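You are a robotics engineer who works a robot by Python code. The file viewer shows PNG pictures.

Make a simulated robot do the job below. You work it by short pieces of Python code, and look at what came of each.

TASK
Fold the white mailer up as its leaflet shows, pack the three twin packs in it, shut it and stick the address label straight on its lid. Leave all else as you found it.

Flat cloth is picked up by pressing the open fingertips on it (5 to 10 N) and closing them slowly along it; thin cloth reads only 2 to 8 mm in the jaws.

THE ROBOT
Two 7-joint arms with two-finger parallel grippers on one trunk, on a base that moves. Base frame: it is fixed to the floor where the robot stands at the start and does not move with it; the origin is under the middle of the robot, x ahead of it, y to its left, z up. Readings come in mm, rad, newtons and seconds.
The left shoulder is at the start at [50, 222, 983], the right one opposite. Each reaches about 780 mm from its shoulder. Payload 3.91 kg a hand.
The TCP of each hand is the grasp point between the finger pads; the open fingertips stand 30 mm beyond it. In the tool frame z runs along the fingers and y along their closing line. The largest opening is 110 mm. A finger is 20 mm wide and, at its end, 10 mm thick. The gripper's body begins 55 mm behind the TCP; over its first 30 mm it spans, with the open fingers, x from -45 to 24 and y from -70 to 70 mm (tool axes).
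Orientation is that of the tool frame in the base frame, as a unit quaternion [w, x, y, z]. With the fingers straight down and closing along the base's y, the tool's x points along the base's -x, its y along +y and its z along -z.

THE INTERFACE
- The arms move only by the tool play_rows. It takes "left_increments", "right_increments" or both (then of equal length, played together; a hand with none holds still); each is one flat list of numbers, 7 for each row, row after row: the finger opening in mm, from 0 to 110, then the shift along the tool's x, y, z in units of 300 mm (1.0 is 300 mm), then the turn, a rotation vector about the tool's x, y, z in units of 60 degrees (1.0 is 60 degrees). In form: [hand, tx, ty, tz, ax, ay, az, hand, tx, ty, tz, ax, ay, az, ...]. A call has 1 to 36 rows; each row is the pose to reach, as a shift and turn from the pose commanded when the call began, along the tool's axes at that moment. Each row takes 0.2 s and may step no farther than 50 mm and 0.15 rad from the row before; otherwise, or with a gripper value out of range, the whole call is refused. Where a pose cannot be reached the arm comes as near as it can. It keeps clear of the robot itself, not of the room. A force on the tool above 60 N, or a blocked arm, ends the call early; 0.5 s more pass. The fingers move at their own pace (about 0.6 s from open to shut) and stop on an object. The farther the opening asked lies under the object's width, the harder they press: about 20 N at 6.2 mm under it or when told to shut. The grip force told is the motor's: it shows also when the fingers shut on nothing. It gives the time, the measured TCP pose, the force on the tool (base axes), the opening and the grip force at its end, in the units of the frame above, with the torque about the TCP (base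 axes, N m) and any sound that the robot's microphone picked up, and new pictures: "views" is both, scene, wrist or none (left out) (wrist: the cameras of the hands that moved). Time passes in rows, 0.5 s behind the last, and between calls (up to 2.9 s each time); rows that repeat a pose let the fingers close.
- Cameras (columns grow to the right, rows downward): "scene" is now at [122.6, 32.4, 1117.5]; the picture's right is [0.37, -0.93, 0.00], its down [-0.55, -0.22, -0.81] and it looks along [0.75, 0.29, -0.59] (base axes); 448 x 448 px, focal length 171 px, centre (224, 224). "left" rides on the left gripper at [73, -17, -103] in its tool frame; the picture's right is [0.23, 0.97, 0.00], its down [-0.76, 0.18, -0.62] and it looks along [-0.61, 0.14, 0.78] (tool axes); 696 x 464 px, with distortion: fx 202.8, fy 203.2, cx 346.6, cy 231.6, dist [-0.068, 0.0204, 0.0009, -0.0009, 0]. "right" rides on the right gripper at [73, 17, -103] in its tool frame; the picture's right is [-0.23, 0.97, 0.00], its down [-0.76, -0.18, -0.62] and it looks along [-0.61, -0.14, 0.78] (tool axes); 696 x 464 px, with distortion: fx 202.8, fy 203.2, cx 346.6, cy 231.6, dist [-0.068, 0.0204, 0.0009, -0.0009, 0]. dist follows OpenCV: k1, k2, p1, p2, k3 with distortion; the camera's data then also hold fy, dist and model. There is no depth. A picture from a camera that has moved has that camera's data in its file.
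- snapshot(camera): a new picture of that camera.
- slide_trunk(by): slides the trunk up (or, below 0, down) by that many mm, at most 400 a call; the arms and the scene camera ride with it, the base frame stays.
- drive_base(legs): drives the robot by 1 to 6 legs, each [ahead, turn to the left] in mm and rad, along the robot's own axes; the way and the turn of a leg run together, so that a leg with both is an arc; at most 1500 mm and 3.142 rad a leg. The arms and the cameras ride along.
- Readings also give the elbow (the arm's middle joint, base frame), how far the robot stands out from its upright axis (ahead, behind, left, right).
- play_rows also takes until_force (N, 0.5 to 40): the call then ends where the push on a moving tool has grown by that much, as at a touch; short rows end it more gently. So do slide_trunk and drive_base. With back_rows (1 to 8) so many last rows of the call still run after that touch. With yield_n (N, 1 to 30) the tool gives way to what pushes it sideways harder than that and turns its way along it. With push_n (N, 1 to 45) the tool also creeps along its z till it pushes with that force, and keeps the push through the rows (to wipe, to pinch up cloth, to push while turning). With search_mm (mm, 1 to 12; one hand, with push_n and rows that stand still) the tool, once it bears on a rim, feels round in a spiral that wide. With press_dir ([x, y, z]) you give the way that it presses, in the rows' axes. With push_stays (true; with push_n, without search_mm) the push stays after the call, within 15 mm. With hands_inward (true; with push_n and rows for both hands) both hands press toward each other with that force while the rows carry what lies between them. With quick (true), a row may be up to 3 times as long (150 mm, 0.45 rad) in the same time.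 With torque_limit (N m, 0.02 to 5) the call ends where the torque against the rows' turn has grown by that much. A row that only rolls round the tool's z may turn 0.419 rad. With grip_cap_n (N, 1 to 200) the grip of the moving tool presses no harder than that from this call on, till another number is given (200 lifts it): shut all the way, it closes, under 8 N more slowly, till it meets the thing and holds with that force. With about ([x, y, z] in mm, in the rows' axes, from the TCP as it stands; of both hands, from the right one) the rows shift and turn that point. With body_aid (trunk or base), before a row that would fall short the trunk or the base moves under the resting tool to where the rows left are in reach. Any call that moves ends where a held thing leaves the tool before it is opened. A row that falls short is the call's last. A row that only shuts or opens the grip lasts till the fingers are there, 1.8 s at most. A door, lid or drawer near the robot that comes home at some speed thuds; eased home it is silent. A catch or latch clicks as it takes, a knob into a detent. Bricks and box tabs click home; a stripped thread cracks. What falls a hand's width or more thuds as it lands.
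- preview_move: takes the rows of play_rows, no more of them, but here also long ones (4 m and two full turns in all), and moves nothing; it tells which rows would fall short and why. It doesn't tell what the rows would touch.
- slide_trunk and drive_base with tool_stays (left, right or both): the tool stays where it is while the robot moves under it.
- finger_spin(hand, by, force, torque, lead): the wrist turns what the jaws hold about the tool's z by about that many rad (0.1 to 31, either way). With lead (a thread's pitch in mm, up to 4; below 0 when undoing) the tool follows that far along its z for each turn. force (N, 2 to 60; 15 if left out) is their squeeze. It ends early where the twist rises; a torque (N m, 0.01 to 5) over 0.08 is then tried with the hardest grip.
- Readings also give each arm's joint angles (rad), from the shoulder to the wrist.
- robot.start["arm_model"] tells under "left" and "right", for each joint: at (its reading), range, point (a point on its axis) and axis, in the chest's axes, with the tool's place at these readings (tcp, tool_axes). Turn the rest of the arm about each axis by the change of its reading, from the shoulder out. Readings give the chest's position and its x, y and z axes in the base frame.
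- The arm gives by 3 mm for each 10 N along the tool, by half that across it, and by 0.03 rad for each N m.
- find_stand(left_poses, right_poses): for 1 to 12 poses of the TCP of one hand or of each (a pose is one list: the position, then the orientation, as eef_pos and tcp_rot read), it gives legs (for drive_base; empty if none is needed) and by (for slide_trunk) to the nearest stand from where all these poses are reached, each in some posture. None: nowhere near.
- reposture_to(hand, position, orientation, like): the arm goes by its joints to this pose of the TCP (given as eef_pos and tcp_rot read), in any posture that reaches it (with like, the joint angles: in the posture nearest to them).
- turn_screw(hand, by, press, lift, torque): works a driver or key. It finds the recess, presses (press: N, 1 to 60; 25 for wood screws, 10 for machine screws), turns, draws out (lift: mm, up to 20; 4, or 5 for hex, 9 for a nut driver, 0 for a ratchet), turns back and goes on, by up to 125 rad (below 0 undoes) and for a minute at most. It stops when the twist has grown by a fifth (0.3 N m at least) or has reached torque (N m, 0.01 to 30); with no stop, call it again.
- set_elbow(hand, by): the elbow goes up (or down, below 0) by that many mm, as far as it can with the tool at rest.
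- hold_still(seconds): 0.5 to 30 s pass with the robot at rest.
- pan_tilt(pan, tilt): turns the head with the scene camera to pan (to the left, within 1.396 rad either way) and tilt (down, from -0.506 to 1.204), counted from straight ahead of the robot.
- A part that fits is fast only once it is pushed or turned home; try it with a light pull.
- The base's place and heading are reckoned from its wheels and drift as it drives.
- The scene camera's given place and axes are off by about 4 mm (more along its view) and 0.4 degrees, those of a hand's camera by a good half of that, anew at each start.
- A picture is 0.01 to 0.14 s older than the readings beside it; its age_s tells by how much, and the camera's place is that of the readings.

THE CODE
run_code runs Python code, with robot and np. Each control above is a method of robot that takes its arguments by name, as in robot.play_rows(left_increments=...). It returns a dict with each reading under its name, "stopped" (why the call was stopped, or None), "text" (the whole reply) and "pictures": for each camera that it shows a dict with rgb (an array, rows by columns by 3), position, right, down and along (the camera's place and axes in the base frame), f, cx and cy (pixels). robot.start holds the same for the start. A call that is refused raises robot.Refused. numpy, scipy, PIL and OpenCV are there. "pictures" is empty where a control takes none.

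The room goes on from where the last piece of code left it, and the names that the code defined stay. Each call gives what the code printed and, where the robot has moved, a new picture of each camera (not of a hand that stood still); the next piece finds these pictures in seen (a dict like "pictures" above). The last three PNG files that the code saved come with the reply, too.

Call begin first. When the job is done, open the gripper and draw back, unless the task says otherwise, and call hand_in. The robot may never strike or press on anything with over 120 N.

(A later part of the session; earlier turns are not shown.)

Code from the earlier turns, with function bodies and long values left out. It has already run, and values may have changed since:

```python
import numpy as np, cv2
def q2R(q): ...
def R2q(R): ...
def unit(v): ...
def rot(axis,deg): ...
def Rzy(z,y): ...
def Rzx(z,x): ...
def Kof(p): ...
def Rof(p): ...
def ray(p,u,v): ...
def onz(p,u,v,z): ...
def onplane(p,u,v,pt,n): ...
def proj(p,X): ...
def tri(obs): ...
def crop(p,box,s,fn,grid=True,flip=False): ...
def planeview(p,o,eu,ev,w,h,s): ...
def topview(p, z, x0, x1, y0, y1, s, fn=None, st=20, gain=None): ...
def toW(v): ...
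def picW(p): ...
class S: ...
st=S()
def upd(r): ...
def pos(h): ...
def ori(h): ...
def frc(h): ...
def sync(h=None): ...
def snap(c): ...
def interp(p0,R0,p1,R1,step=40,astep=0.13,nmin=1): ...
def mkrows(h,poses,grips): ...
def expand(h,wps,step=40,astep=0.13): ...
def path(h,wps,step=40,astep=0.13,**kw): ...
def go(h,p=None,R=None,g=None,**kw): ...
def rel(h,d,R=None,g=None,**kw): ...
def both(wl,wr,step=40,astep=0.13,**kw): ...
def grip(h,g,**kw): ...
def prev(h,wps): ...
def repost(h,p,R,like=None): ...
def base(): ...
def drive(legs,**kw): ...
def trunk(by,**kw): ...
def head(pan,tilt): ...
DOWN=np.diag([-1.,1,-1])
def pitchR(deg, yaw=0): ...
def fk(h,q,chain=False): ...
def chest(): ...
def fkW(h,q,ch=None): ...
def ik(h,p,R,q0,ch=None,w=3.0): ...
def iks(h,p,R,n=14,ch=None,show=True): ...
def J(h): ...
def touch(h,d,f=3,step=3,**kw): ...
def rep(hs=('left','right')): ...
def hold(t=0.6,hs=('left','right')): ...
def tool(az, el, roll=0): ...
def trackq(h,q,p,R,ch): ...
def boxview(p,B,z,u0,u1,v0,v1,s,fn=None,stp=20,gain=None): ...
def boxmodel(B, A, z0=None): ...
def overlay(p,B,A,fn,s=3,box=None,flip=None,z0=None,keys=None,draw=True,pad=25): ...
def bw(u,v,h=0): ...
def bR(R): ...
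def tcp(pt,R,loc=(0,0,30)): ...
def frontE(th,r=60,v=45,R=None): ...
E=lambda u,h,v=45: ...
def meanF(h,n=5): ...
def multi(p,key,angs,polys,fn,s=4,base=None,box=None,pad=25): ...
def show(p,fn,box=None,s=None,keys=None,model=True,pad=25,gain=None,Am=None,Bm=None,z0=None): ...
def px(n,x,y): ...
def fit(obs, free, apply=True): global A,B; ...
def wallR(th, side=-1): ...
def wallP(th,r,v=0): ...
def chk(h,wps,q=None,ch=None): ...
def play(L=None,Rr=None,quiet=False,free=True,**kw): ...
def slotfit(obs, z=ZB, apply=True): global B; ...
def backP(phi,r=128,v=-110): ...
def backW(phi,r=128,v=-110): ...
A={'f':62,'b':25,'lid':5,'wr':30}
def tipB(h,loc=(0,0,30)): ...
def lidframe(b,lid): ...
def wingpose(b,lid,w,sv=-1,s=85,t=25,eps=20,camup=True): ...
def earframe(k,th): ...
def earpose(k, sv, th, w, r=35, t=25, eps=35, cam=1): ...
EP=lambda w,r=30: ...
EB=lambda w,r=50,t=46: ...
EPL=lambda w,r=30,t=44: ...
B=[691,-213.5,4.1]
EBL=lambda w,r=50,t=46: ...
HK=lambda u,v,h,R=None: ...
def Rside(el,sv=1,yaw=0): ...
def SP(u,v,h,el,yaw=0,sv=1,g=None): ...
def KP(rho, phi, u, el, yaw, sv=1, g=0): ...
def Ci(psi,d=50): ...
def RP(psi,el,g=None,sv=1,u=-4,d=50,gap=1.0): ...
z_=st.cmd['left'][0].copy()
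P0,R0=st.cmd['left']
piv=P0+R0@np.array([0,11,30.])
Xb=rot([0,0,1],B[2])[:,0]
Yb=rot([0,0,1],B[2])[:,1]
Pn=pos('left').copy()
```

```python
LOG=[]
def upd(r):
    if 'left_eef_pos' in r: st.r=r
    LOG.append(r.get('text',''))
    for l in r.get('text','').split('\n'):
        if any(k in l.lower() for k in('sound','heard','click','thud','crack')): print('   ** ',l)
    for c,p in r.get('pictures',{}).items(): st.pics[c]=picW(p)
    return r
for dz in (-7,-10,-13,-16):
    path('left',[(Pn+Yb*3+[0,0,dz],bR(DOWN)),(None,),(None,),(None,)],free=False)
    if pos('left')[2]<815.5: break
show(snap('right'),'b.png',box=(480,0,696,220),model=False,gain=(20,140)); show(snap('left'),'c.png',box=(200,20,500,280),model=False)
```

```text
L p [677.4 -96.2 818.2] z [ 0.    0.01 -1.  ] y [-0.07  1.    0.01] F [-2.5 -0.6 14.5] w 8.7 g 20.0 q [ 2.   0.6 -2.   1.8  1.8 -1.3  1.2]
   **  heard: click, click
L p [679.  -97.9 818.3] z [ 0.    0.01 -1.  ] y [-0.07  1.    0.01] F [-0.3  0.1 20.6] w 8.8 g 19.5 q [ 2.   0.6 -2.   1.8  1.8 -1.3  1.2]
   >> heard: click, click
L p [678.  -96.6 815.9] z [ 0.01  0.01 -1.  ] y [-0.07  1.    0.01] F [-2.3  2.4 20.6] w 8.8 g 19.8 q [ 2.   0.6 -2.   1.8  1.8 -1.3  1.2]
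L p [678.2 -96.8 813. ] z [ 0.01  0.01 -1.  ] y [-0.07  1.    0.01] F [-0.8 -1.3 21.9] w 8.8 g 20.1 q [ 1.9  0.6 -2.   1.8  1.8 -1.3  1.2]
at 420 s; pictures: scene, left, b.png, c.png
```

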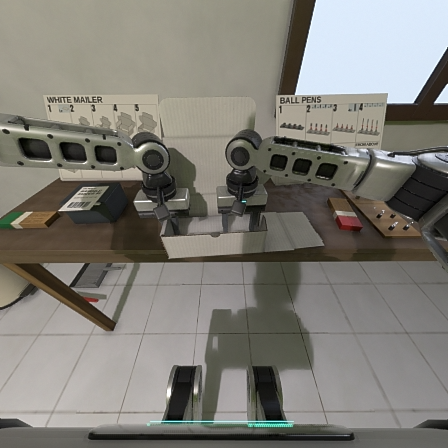

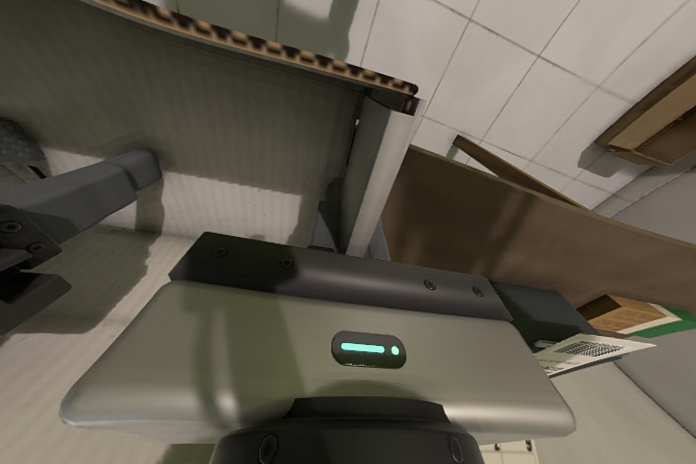

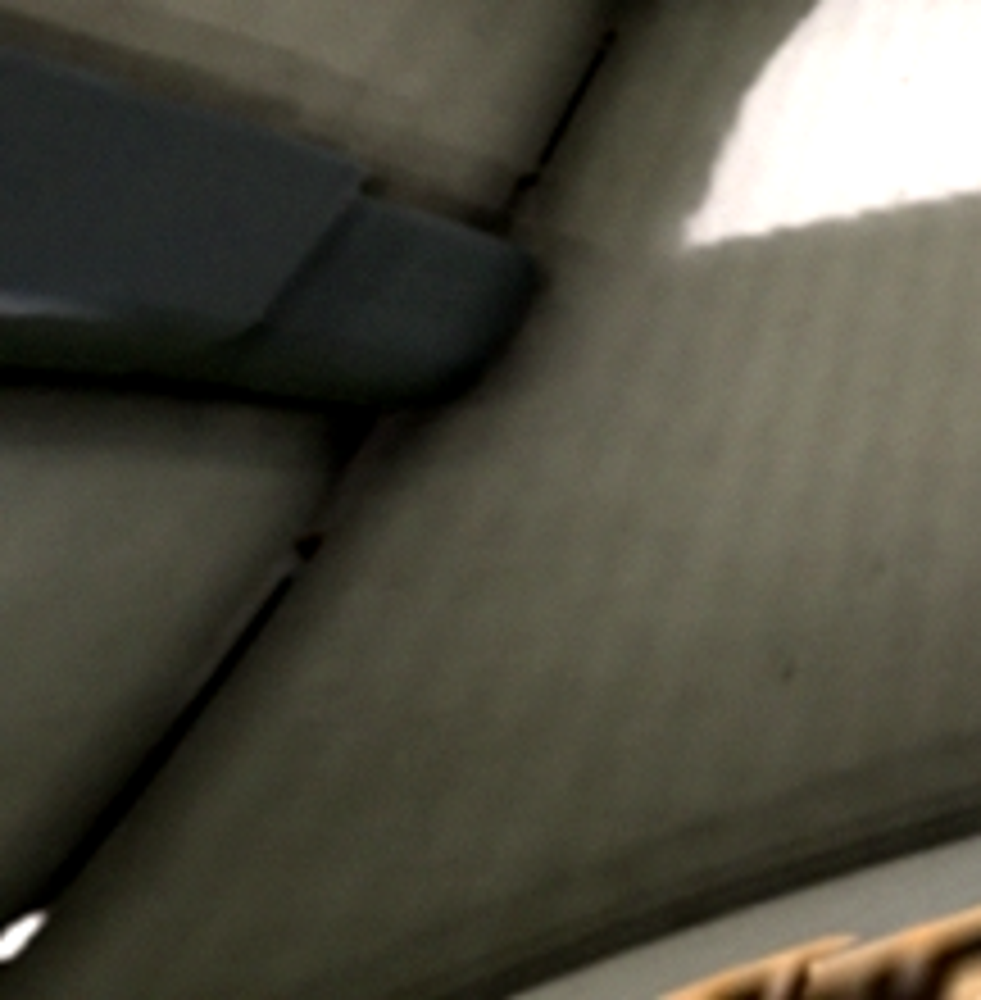

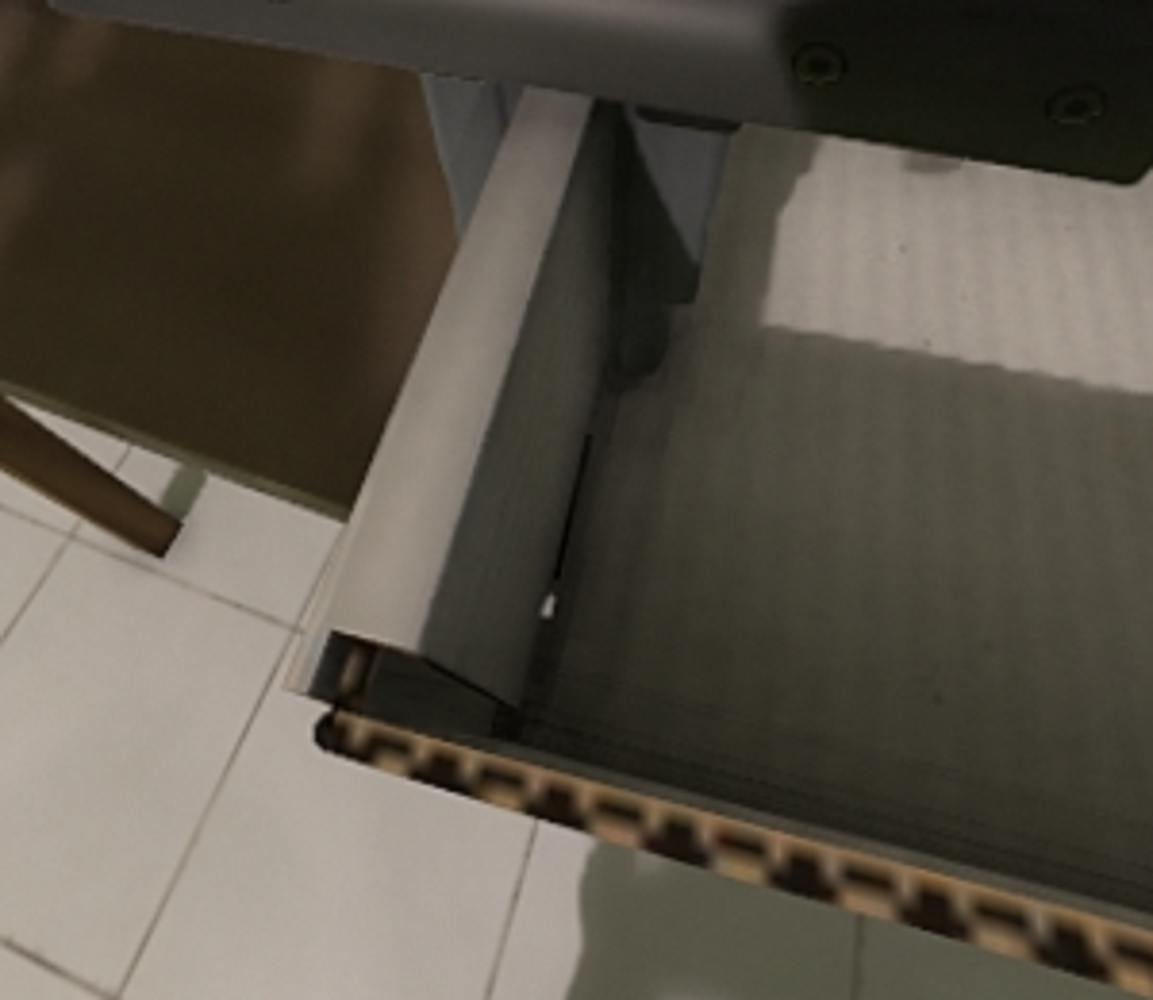

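```python
rel('left',[0,0,7],free=False); rel('right',[0,0,12],step=5); sync()
path('left',[(None,None,30),(None,),(None,)])
rel('left',[0,0,15]); 
path('right',[(st.cmd['right'][0]+[0,0,115],),([650,-400,930],tool(20,80),110)],step=30)
B=[689.5,-208.5,4.4]
show(snap('right'),'a.png',box=(100,0,696,280)); show(snap('scene'),'b.png')
```

```text
L p [678.2 -96.7 813.1] z [ 0.01  0.01 -1.  ] y [-0.07  1.    0.01] F [-0.4 -3.   6.6] w 8.8 g 20.0 q [ 1.9  0.6 -2.   1.8  1.8 -1.3  1.2]
R p [ 694.  -273.6  813. ] z [ 0.01 -0.   -1.  ] y [-0.07  1.   -0.  ] F [-0.2  1.   0.4] w 60.4 g 0.1 q [ 1.6  0.4 -1.5  1.6  1.6 -1.6  1.2]
L p [679.6 -95.5 811.7] z [ 0.01  0.01 -1.  ] y [-0.07  1.    0.01] F [ 0.4  0.5 -0.3] w 30.0 g 0.1 q [ 2.   0.6 -2.   1.8  1.8 -1.3  1.2]
L p [678.  -96.4 822.8] z [-0.01  0.02 -1.  ] y [-0.07  1.    0.02] F [ 1.  -0.6  0. ] w 30.0 g 0.1 q [ 2.   0.6 -2.   1.8  1.8 -1.3  1.2]
R p [ 650.7 -400.7  930.8] z [ 0.16  0.07 -0.98] y [-0.34  0.94  0.01] F [-1.1 -0.5 -0.9] w 110.1 g 0.0 q [ 1.8  0.8 -1.3  2.   1.7 -1.7  0.8]
at 425 s; pictures: scene, right, left, a.png, b.png
```

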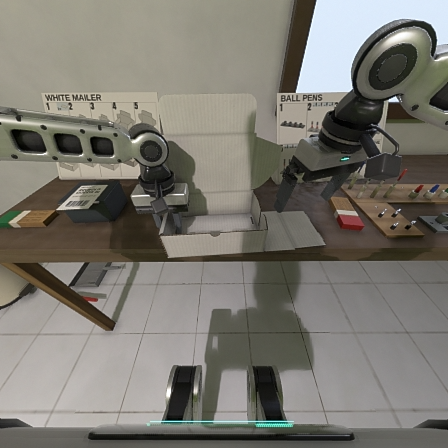

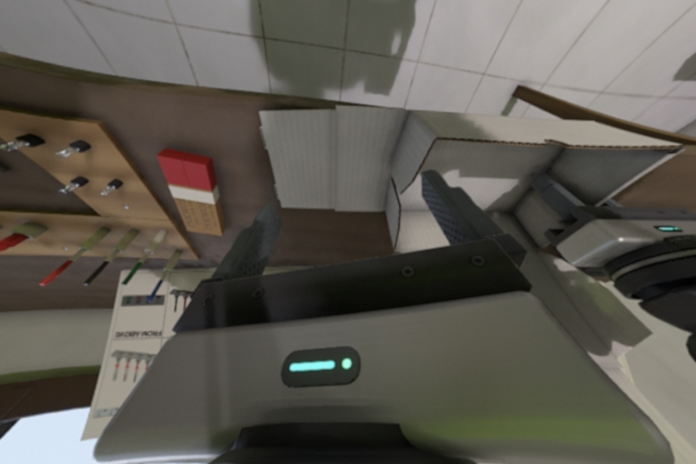

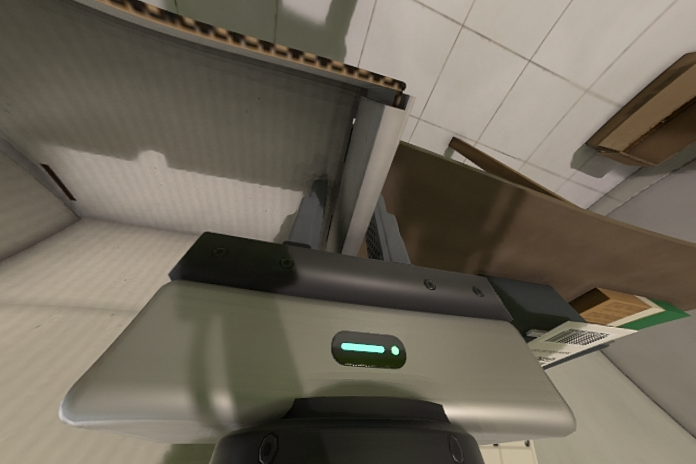

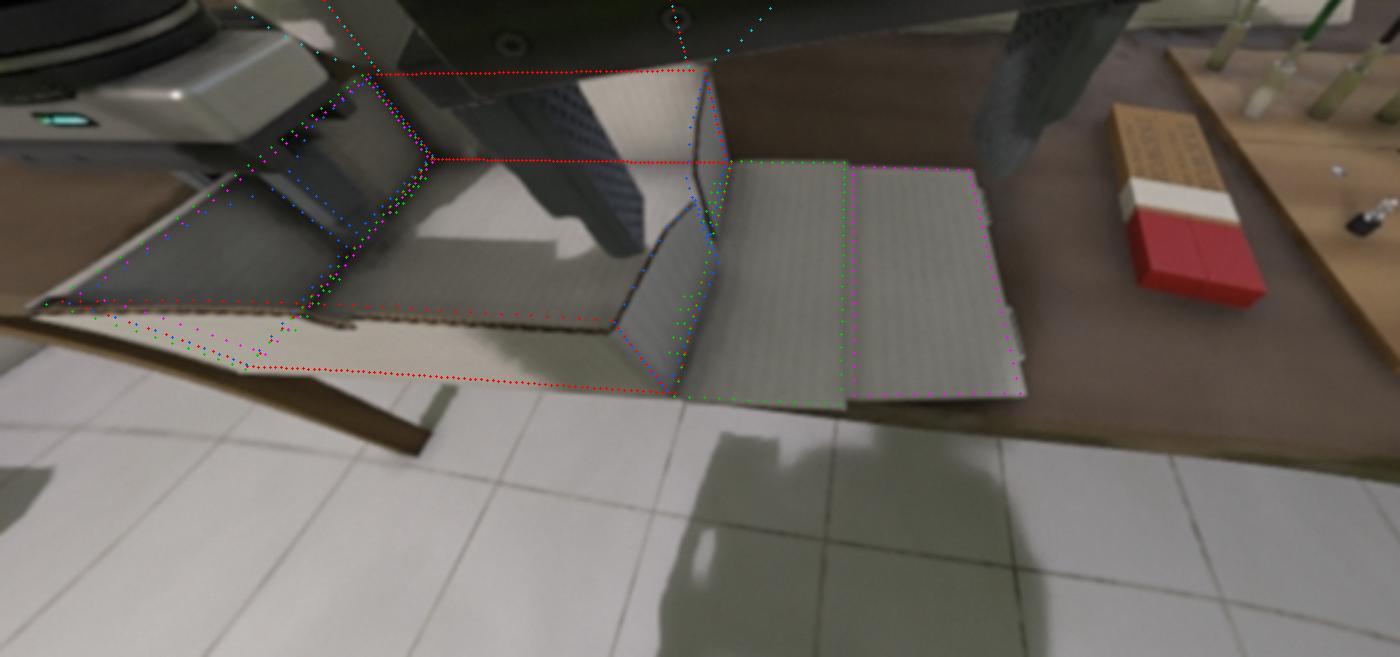

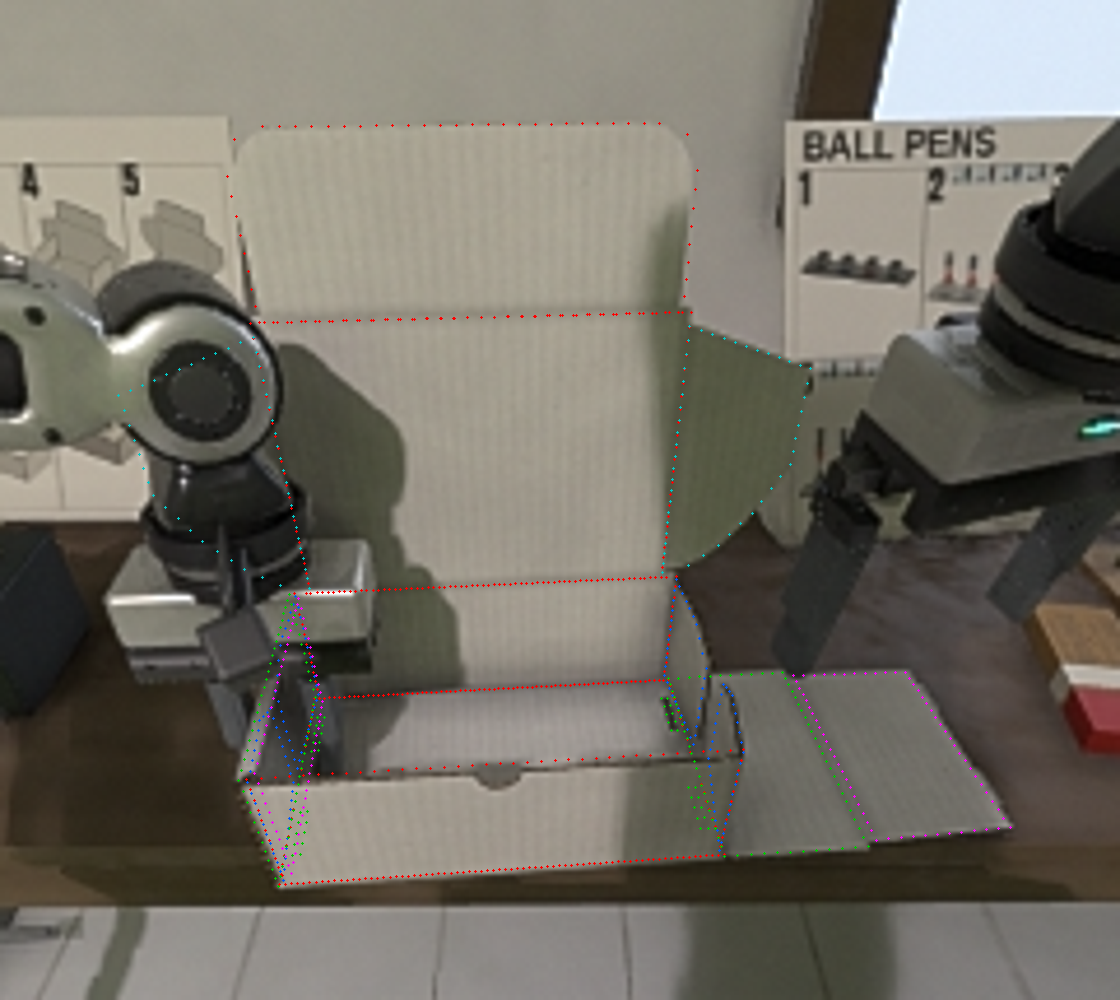

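```python
A.update(f=88,b=87,efl=90,ebl=90)
path('left',[(bw(-4,111,45),bR(DOWN))],step=10)
grip('left',0)
B=[690,-207,-4.5]
path('left',[(bw(-4,111,46),bR(DOWN))],step=5,astep=0.02)
path('left',[(None,None,30),(None,),(None,)])
path('left',[(bw(-4,111,125),),(bw(-4,60,125),None,60),(bw(-2,60,45),)],step=20)
path('left',[(bw(-2,60,17),),(None,)],step=6,free=False)
show(snap('right'),'a.png',box=(100,0,696,280)); show(snap('scene'),'b.png'); show(snap('left'),'c.png',box=(0,0,696,280),keys=['base','f','efr','ebr'])
```

```text
L p [678.1 -96.4 823.9] z [-0.01  0.   -1.  ] y [-0.07  1.    0.01] F [ 0.2 -0.1 -0.1] w 30.0 g 0.1 q [ 2.   0.6 -2.   1.8  1.9 -1.3  1.2]
L p [678.1 -96.5 823.9] z [-0.01  0.   -1.  ] y [-0.07  1.    0.01] F [-0.2 -0.6  0.4] w 8.8 g 20.1 q [ 2.   0.6 -2.   1.8  1.9 -1.3  1.2]
L p [693.8 -94.9 827.8] z [-0.01  0.   -1.  ] y [0.08 1.   0.  ] F [-0.6 -0.2 -1.1] w 8.8 g 19.9 q [ 1.9  0.6 -2.   1.7  1.9 -1.4  1. ]
L p [693.9 -94.9 827.9] z [-0.01  0.   -1.  ] y [0.08 1.   0.  ] F [-0.2  0.4  0.3] w 30.1 g 0.1 q [ 1.9  0.6 -2.   1.7  1.9 -1.4  1. ]
L p [ 693.5 -147.9  825.9] z [-0.  0. -1.] y [0.08 1.   0.  ] F [-0.6 -0.2  0.6] w 60.3 g 0.1 q [ 1.9  0.4 -1.9  1.7  1.9 -1.3  1.1]
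L p [ 694.2 -149.   813.3] z [ 0.01  0.   -1.  ] y [0.07 1.   0.  ] F [-1.1  4.1 26. ] w 59.5 g 0.0 q [ 1.9  0.4 -2.   1.7  1.9 -1.3  1.1]
at 434 s; pictures: scene, left, a.png, b.png, c.png
```

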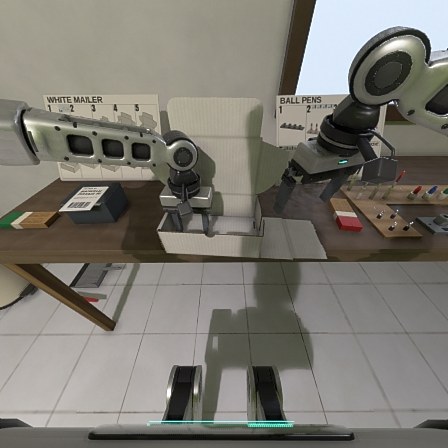

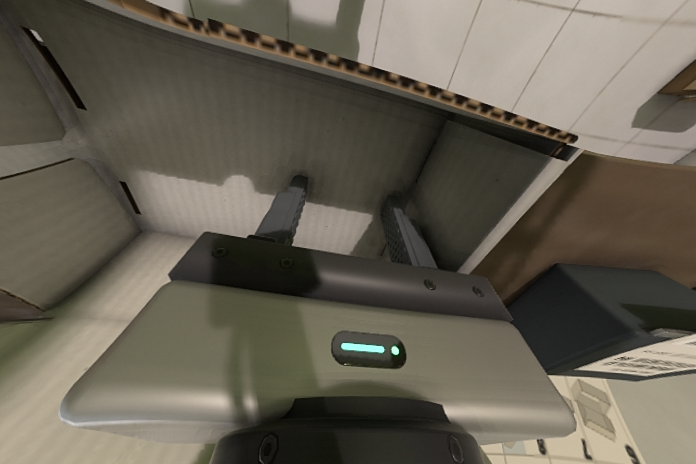

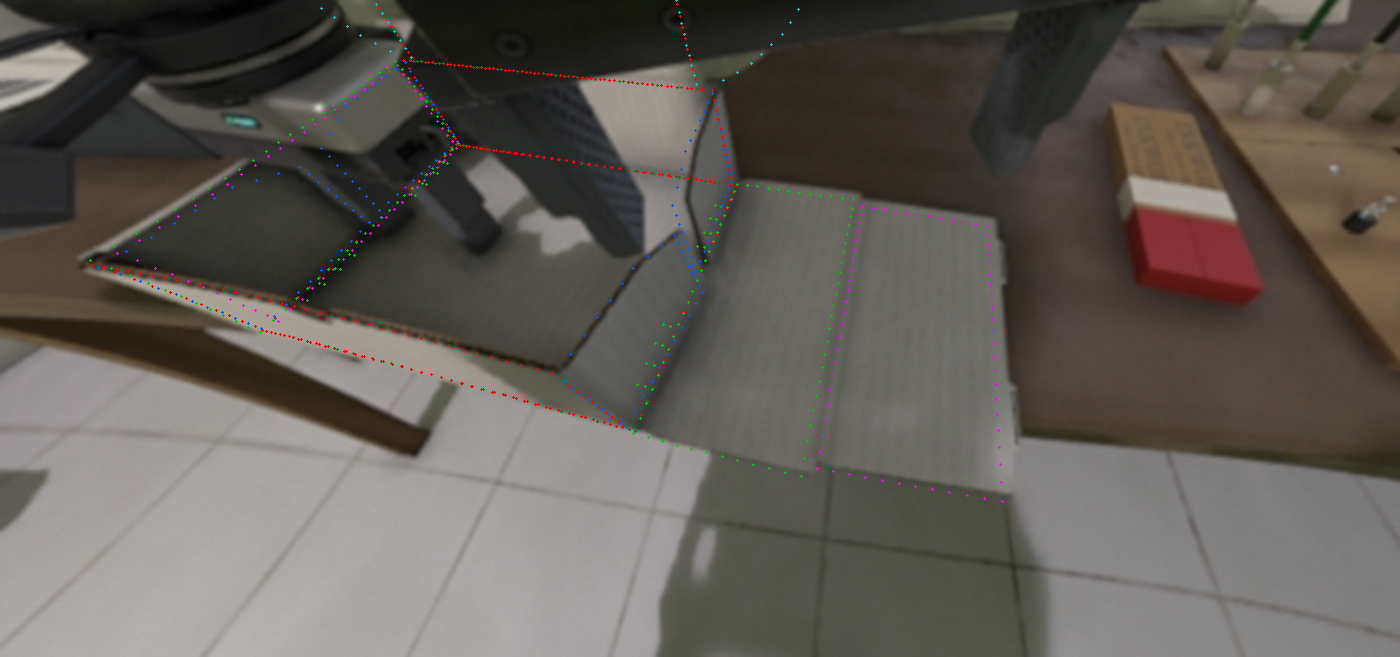

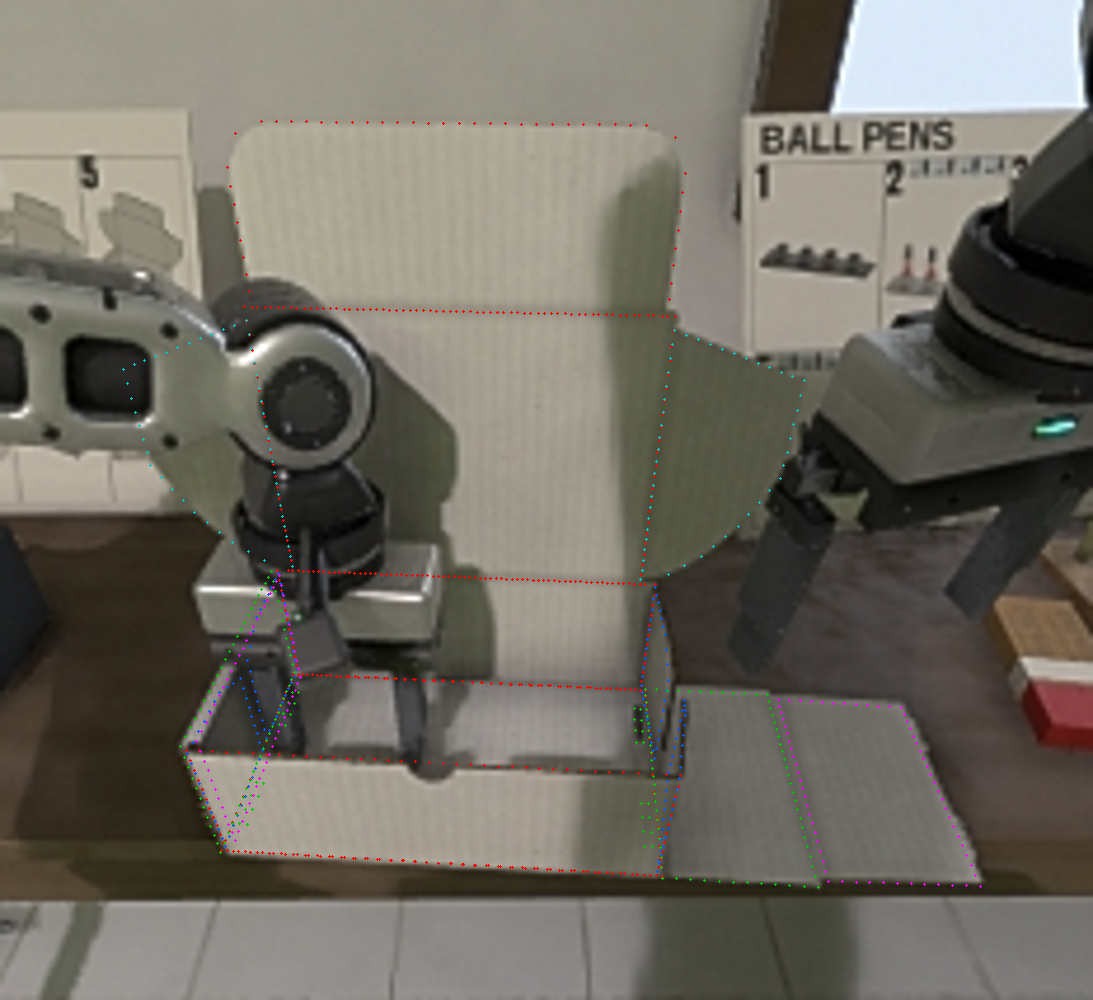

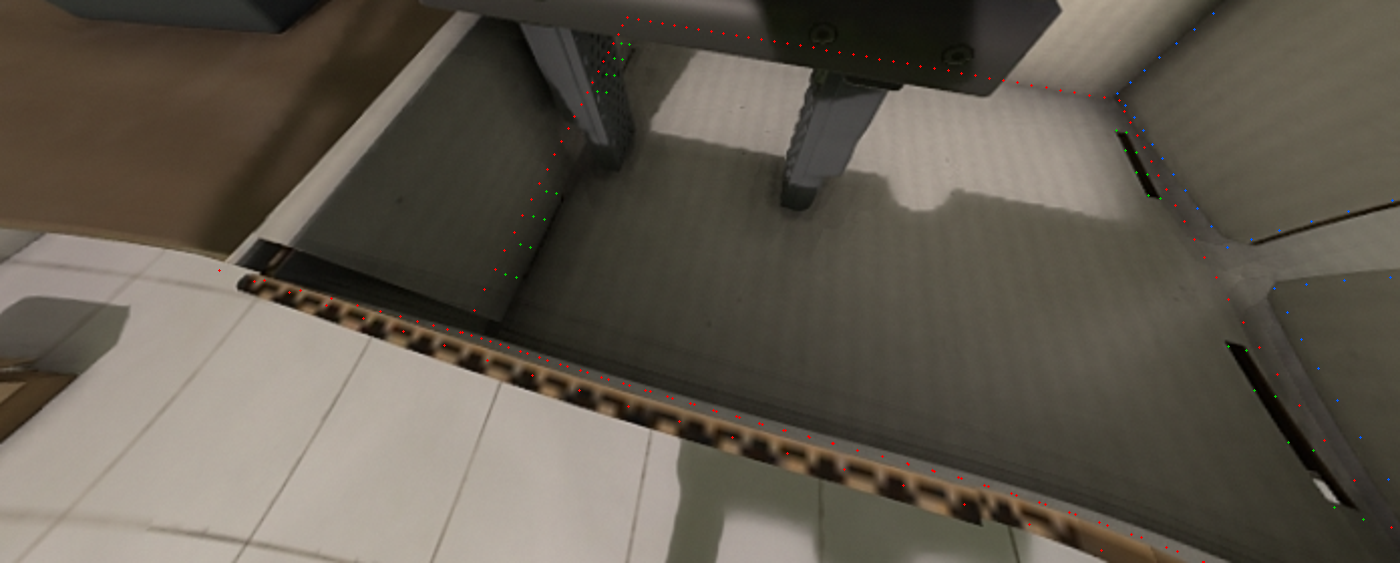

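```python
B=[691,-208.8,-4.3]
w=[SP(-80,310,90,50,25,-1,0),SP(-75,300,-47,50,25,-1)]
prev('right',w+[SP(-56,255,-47,50,25,-1)])
path('right',w,step=20)
show(snap('right'),'c.png',box=(100,0,696,280))
path('right',[KP(136,-17,-52,50,25,-1)],step=6,free=False)
path('right',[KP(136,p_,-52,50,25,-1) for p_ in (-12,-6,0,6)]+[(None,)],step=5,free=False)
show(snap('scene'),'a.png',Am={**A,'sr':18})
```

```text
every row is in reach
R p [ 584.8 -519.   757.6] z [ 0.31  0.57 -0.77] y [0.37 0.67 0.64] F [-1.2  0.9  0.3] w 0.0 g 14.1 q [ 1.2  1.7 -1.6  2.2  1.9 -0.7  0.7]
R p [ 607.8 -472.   754.9] z [ 0.31  0.56 -0.77] y [0.38 0.66 0.64] F [-0.4 -0.5  0.4] w 0.0 g 13.6 q [ 1.2  1.5 -1.5  2.2  1.7 -0.7  1. ]
R p [ 609.4 -477.3  808.4] z [ 0.31  0.56 -0.76] y [0.38 0.67 0.64] F [ 0.  -0.6 -0.7] w 0.0 g 13.9 q [ 1.3  1.6 -1.4  2.2  1.8 -0.8  1.1]
at 444 s; pictures: scene, right, c.png, a.png
```

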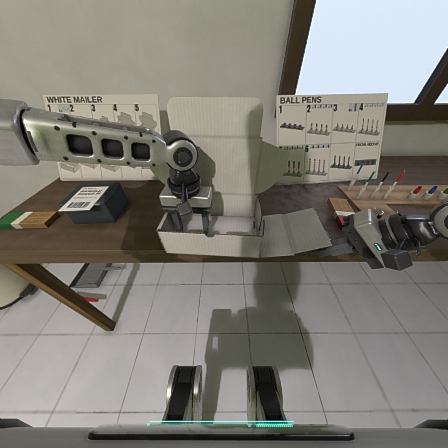

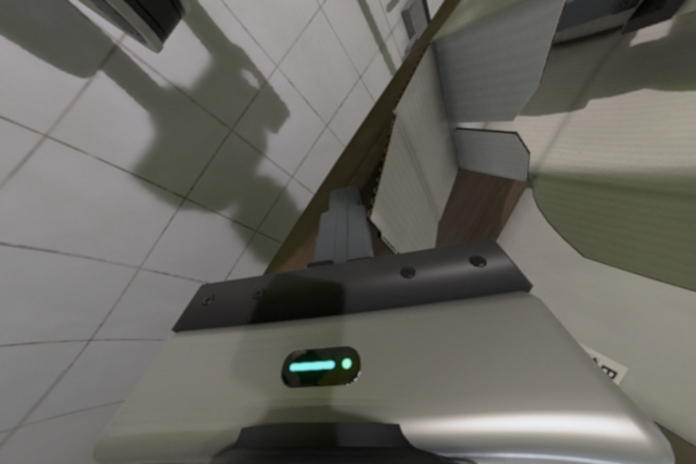

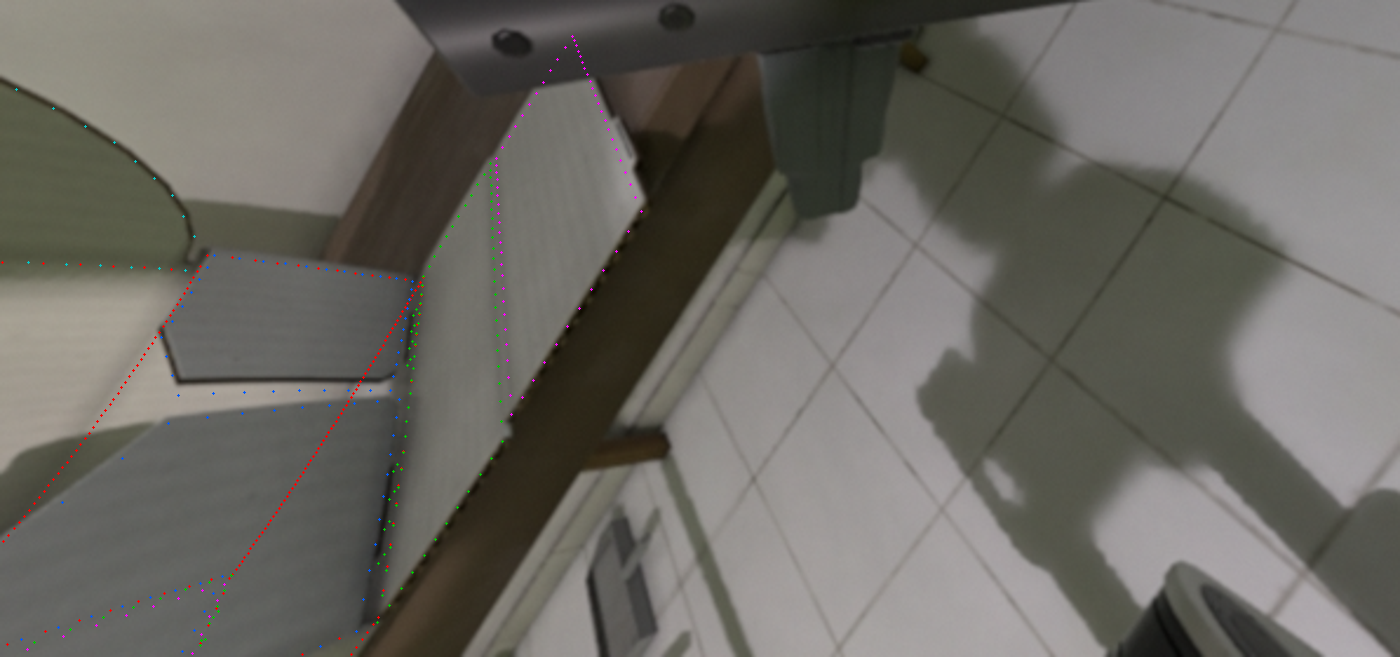

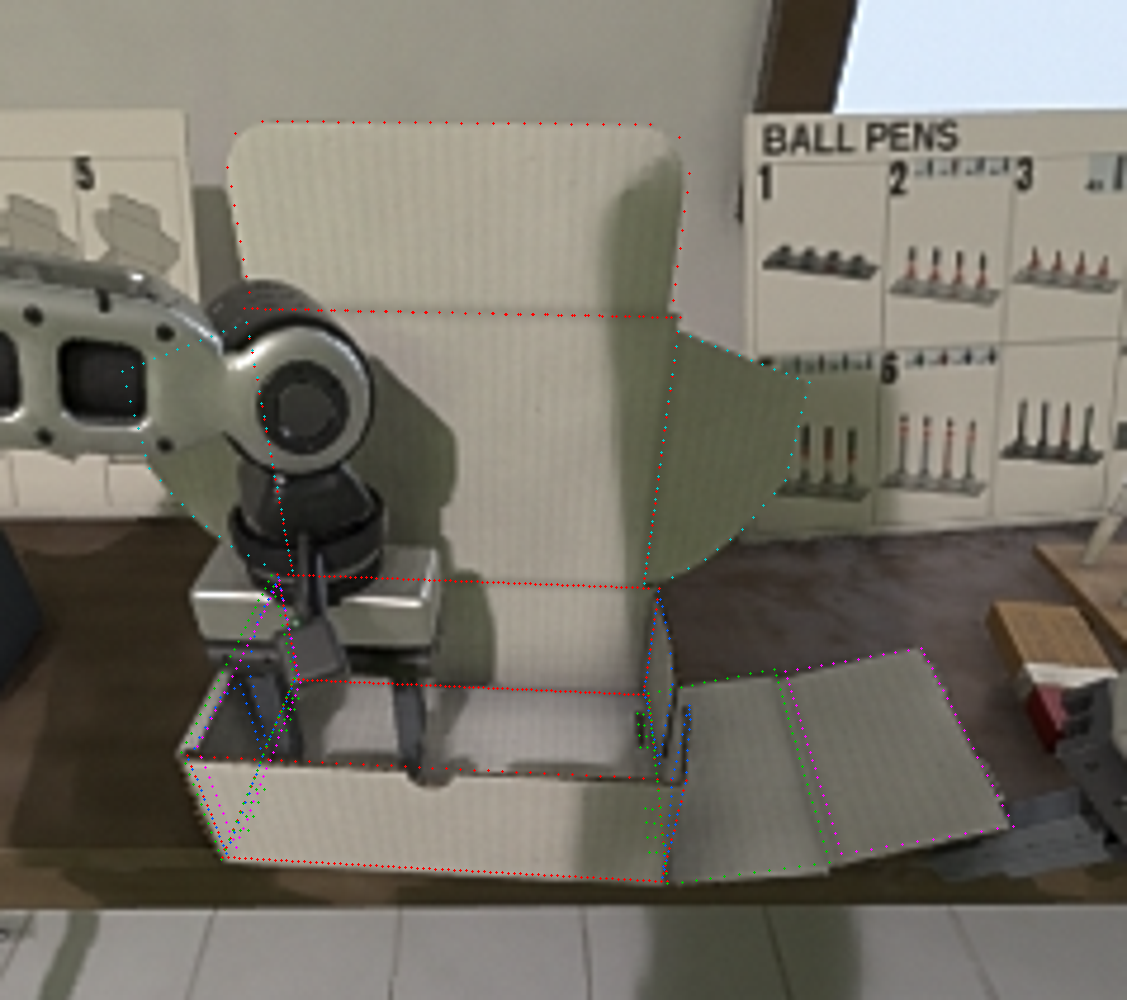

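```python
B=[691,-207.8,-4.3]
path('right',[KP(135,p_,-52,50,25,-1) for p_ in (12,20)]+[(None,)],step=6,free=False)
path('right',[KP(134,30,-45,48,18,-1),KP(133,40,-32,46,10,-1),KP(132,50,-20,44,4,-1),KP(131,60,-12,42,0,-1),(None,)],step=7,free=False)
path('right',[KP(131,60+4*i,-12+i,42,0,-1,g=min(68,10*i)) for i in range(1,8)]+[(None,)],step=10,free=False)
path('right',[RP(p_,42,68,-1) for p_ in (0,6,12,18)]+[(None,),(None,)],step=5,free=False)
path('right',[RP(p_,42,68,-1) for p_ in (26,34,41)]+[(None,),(None,)],step=5,free=False)
A.update(sr=90,rr=20,ir=20,efr=90,ebr=90); rep('left')
show(snap('scene'),'b.png',keys=['base','f','b','sr','ir']); show(snap('right'),'c.png',box=(100,0,696,280),keys=['f','sr','ir']); show(snap('left'),'a.png',box=(0,0,500,280),keys=['base','sr','ir','efr','ebr'])
```

```text
R p [ 609.2 -468.4  843.1] z [ 0.31  0.56 -0.77] y [0.38 0.66 0.64] F [-0.2 -0.8 -0.3] w 0.0 g 13.9 q [ 1.3  1.5 -1.3  2.3  1.8 -0.9  1.1]
R p [ 664.5 -416.4  906.2] z [ 0.05  0.74 -0.67] y [0.05 0.67 0.74] F [-1.2 -1.9  0. ] w 0.0 g 14.0 q [ 1.4  1.2 -1.3  1.9  2.2 -1.2  0.7]
R p [ 673.4 -379.7  898.7] z [ 0.06  0.74 -0.67] y [0.05 0.67 0.74] F [ 0.4 -1.3  1. ] w 67.8 g 0.5 q [ 1.4  1.1 -1.3  1.9  2.1 -1.1  0.8]
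R p [ 677.6 -358.5  900.5] z [ 0.05  0.74 -0.67] y [0.05 0.67 0.74] F [-0.9 -2.5 -1.1] w 67.4 g 0.1 q [ 1.4  1.  -1.3  1.9  2.1 -1.1  0.8]
R p [ 677.9 -338.6  887.5] z [ 0.05  0.74 -0.67] y [0.05 0.67 0.74] F [ 0.7 -4.3  0.7] w 67.4 g 0.1 q [ 1.4  1.  -1.3  1.9  2.  -1.   0.9]
L p [ 694.1 -149.3  813.3] z [ 0.01  0.   -1.  ] y [0.07 1.   0.  ] F [ 1.   3.  23.2] w 59.9 g 0.0 q [ 1.9  0.4 -2.   1.7  1.8 -1.3  1.1]
at 454 s; pictures: scene, right, b.png, c.png, a.png
```

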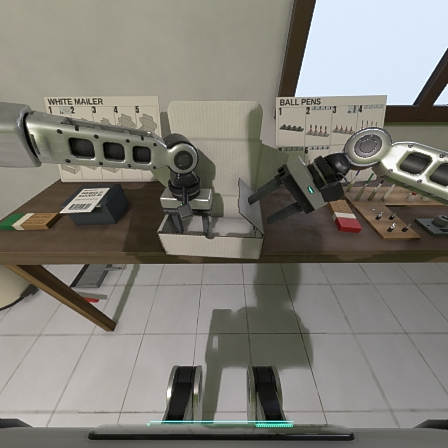

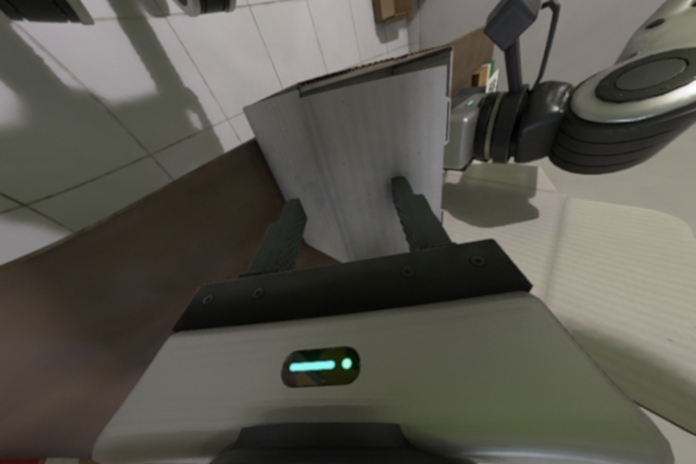

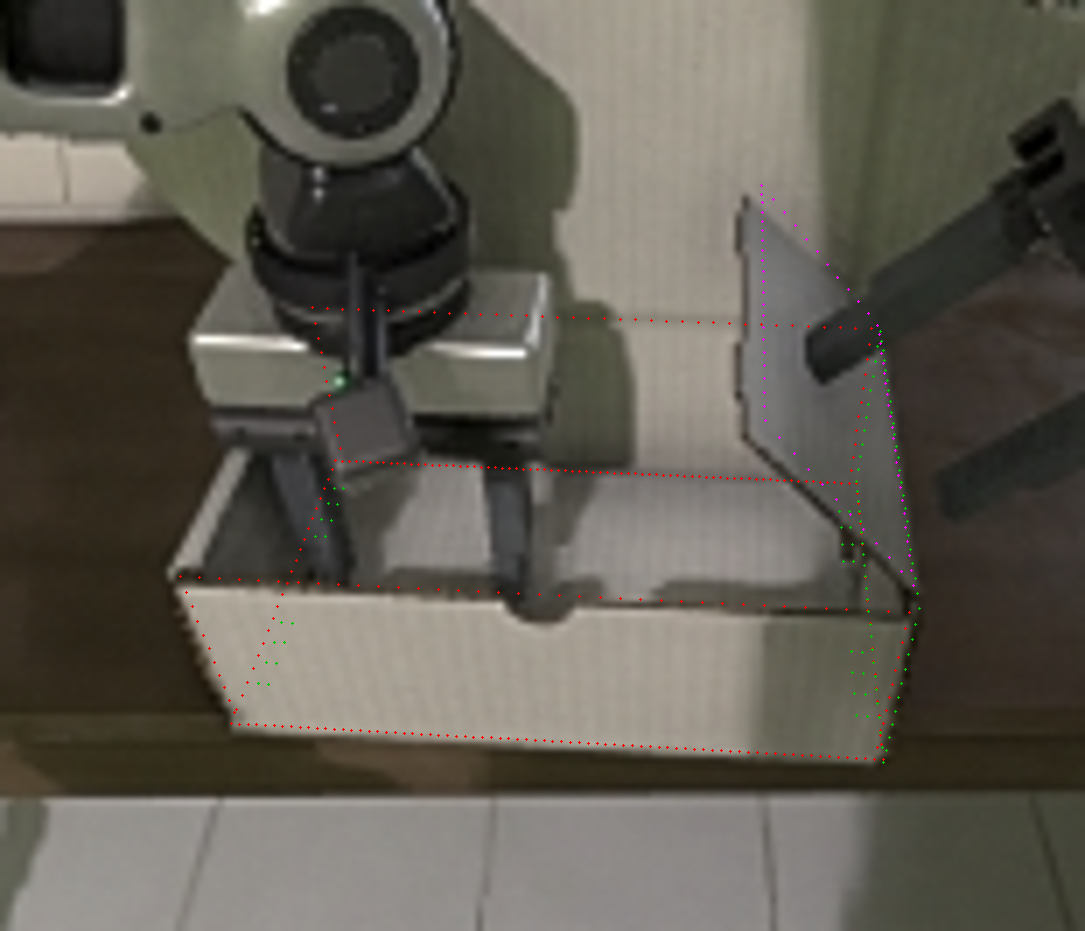

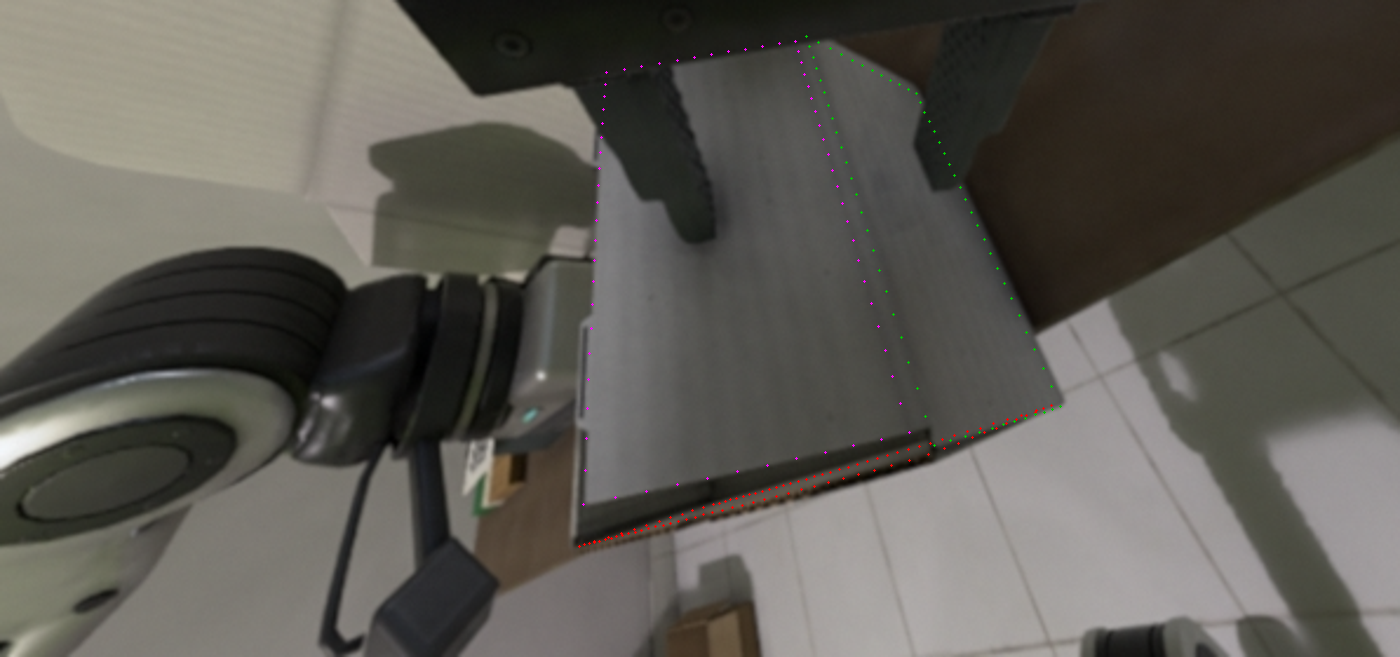

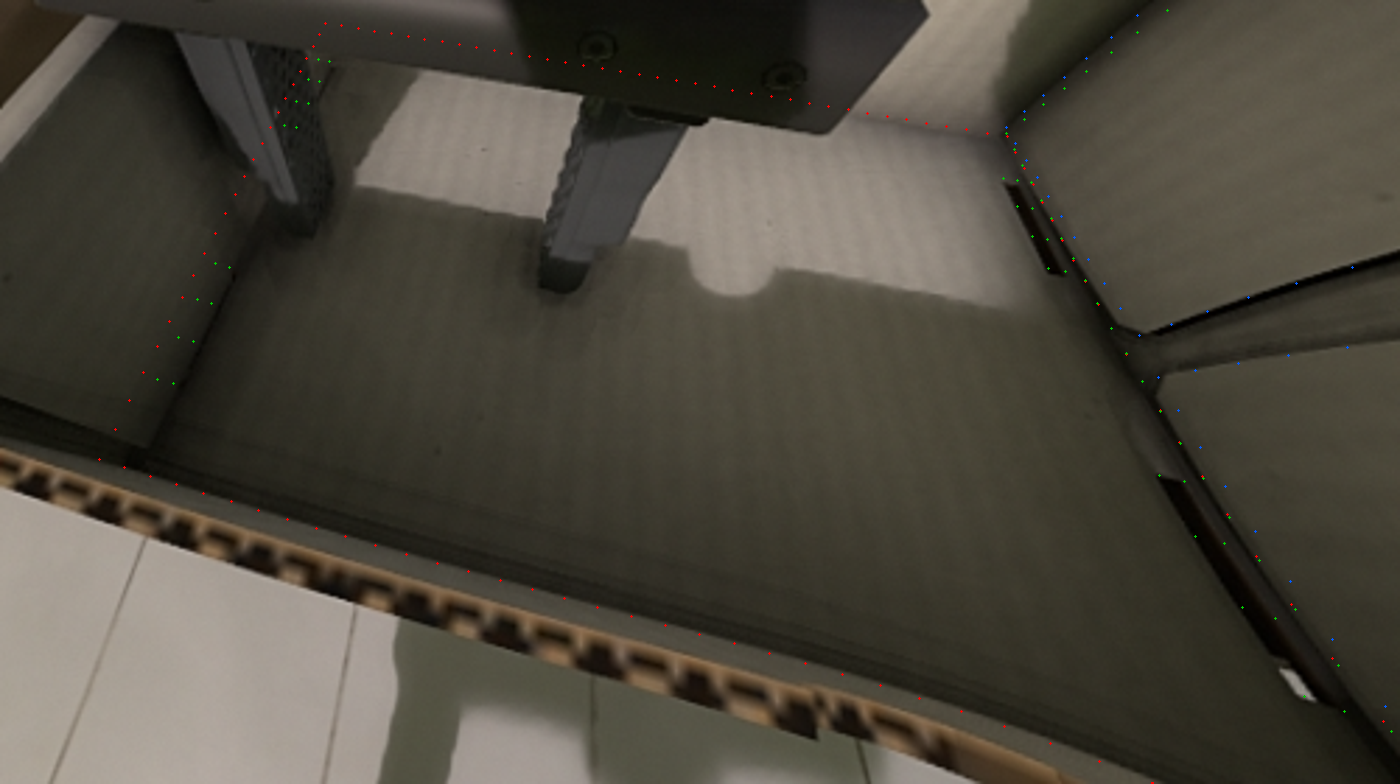

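```python
hold(0.6)
for c in ['scene','left','right']:
    snap(c)
A.update(rr=22,ir=23)
show(st.pics['scene'],'s.png',model=False)
show(st.pics['left'],'l.png',model=True)
show(st.pics['right'],'r.png',model=True)
print(tipB('left'),tipB('right'))
print(st.r['text'])
```

```text
L p [ 694.1 -149.3  813.3] z [ 0.01  0.   -1.  ] y [0.07 1.   0.  ] F [ 0.9  3.3 22.7] w 59.9 g 0.0 q [ 1.9  0.4 -2.   1.7  1.8 -1.3  1.1]
R p [ 678.  -338.5  887.4] z [ 0.05  0.74 -0.67] y [0.05 0.67 0.74] F [-0.  -3.4  1. ] w 67.4 g 0.0 q [ 1.4  1.  -1.3  1.9  2.  -1.   0.9]
[-1.12  58.682  0.701] [  -3.262 -108.941   84.772]
clock: 455.0
left_eef_pos: [707.2, 62.5, 813.3]
left_tcp_rot: [0.003, -0.113, 0.994, 0.002]
left_contact_force: [-0.1, 3.4, 22.7]
left_mean force: [-0.07, 3.37, 22.86]
left_ft_torque: [0.01, 0.05, -0.03]
left_gripper_width: 59.9
left_grasp_force: 0.0
left_joint angles: [1.895, 0.431, -1.972, 1.67, 1.845, -1.29, 1.075]
left_elbow: [504.1, 262.0, 1075.6]
right_eef_pos: [747.7, -123.0, 887.4]
right_tcp_rot: [-0.046, -0.104, 0.907, 0.405]
right_contact_force: [1.0, -3.3, 1.0]
right_mean force: [1.21, -2.94, 1.35]
right_ft_torque: [0.11, 0.04, -0.01]
right_gripper_width: 67.4
right_grasp_force: 0.0
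right_joint angles: [1.426, 0.969, -1.319, 1.874, 2.049, -1.045, 0.857]
right_elbow: [657.0, -516.8, 971.6]
trunk travel left (down, up): [-236.0, 246.0]
robot x, y, heading: [299.9, -146.3, 0.297]
stands out: [495.0, 293.0, 398.0, 524.0]
chest position: [298.6, -149.0, 994.7]
chest axes: [[0.9569, 0.2903, 0.0017], [-0.2903, 0.9569, 0.0003], [-0.0015, -0.0008, 1.0]]
head pan, tilt: [-0.002, 0.749]
at 455 s; pictures: scene, s.png, l.png, r.png
```

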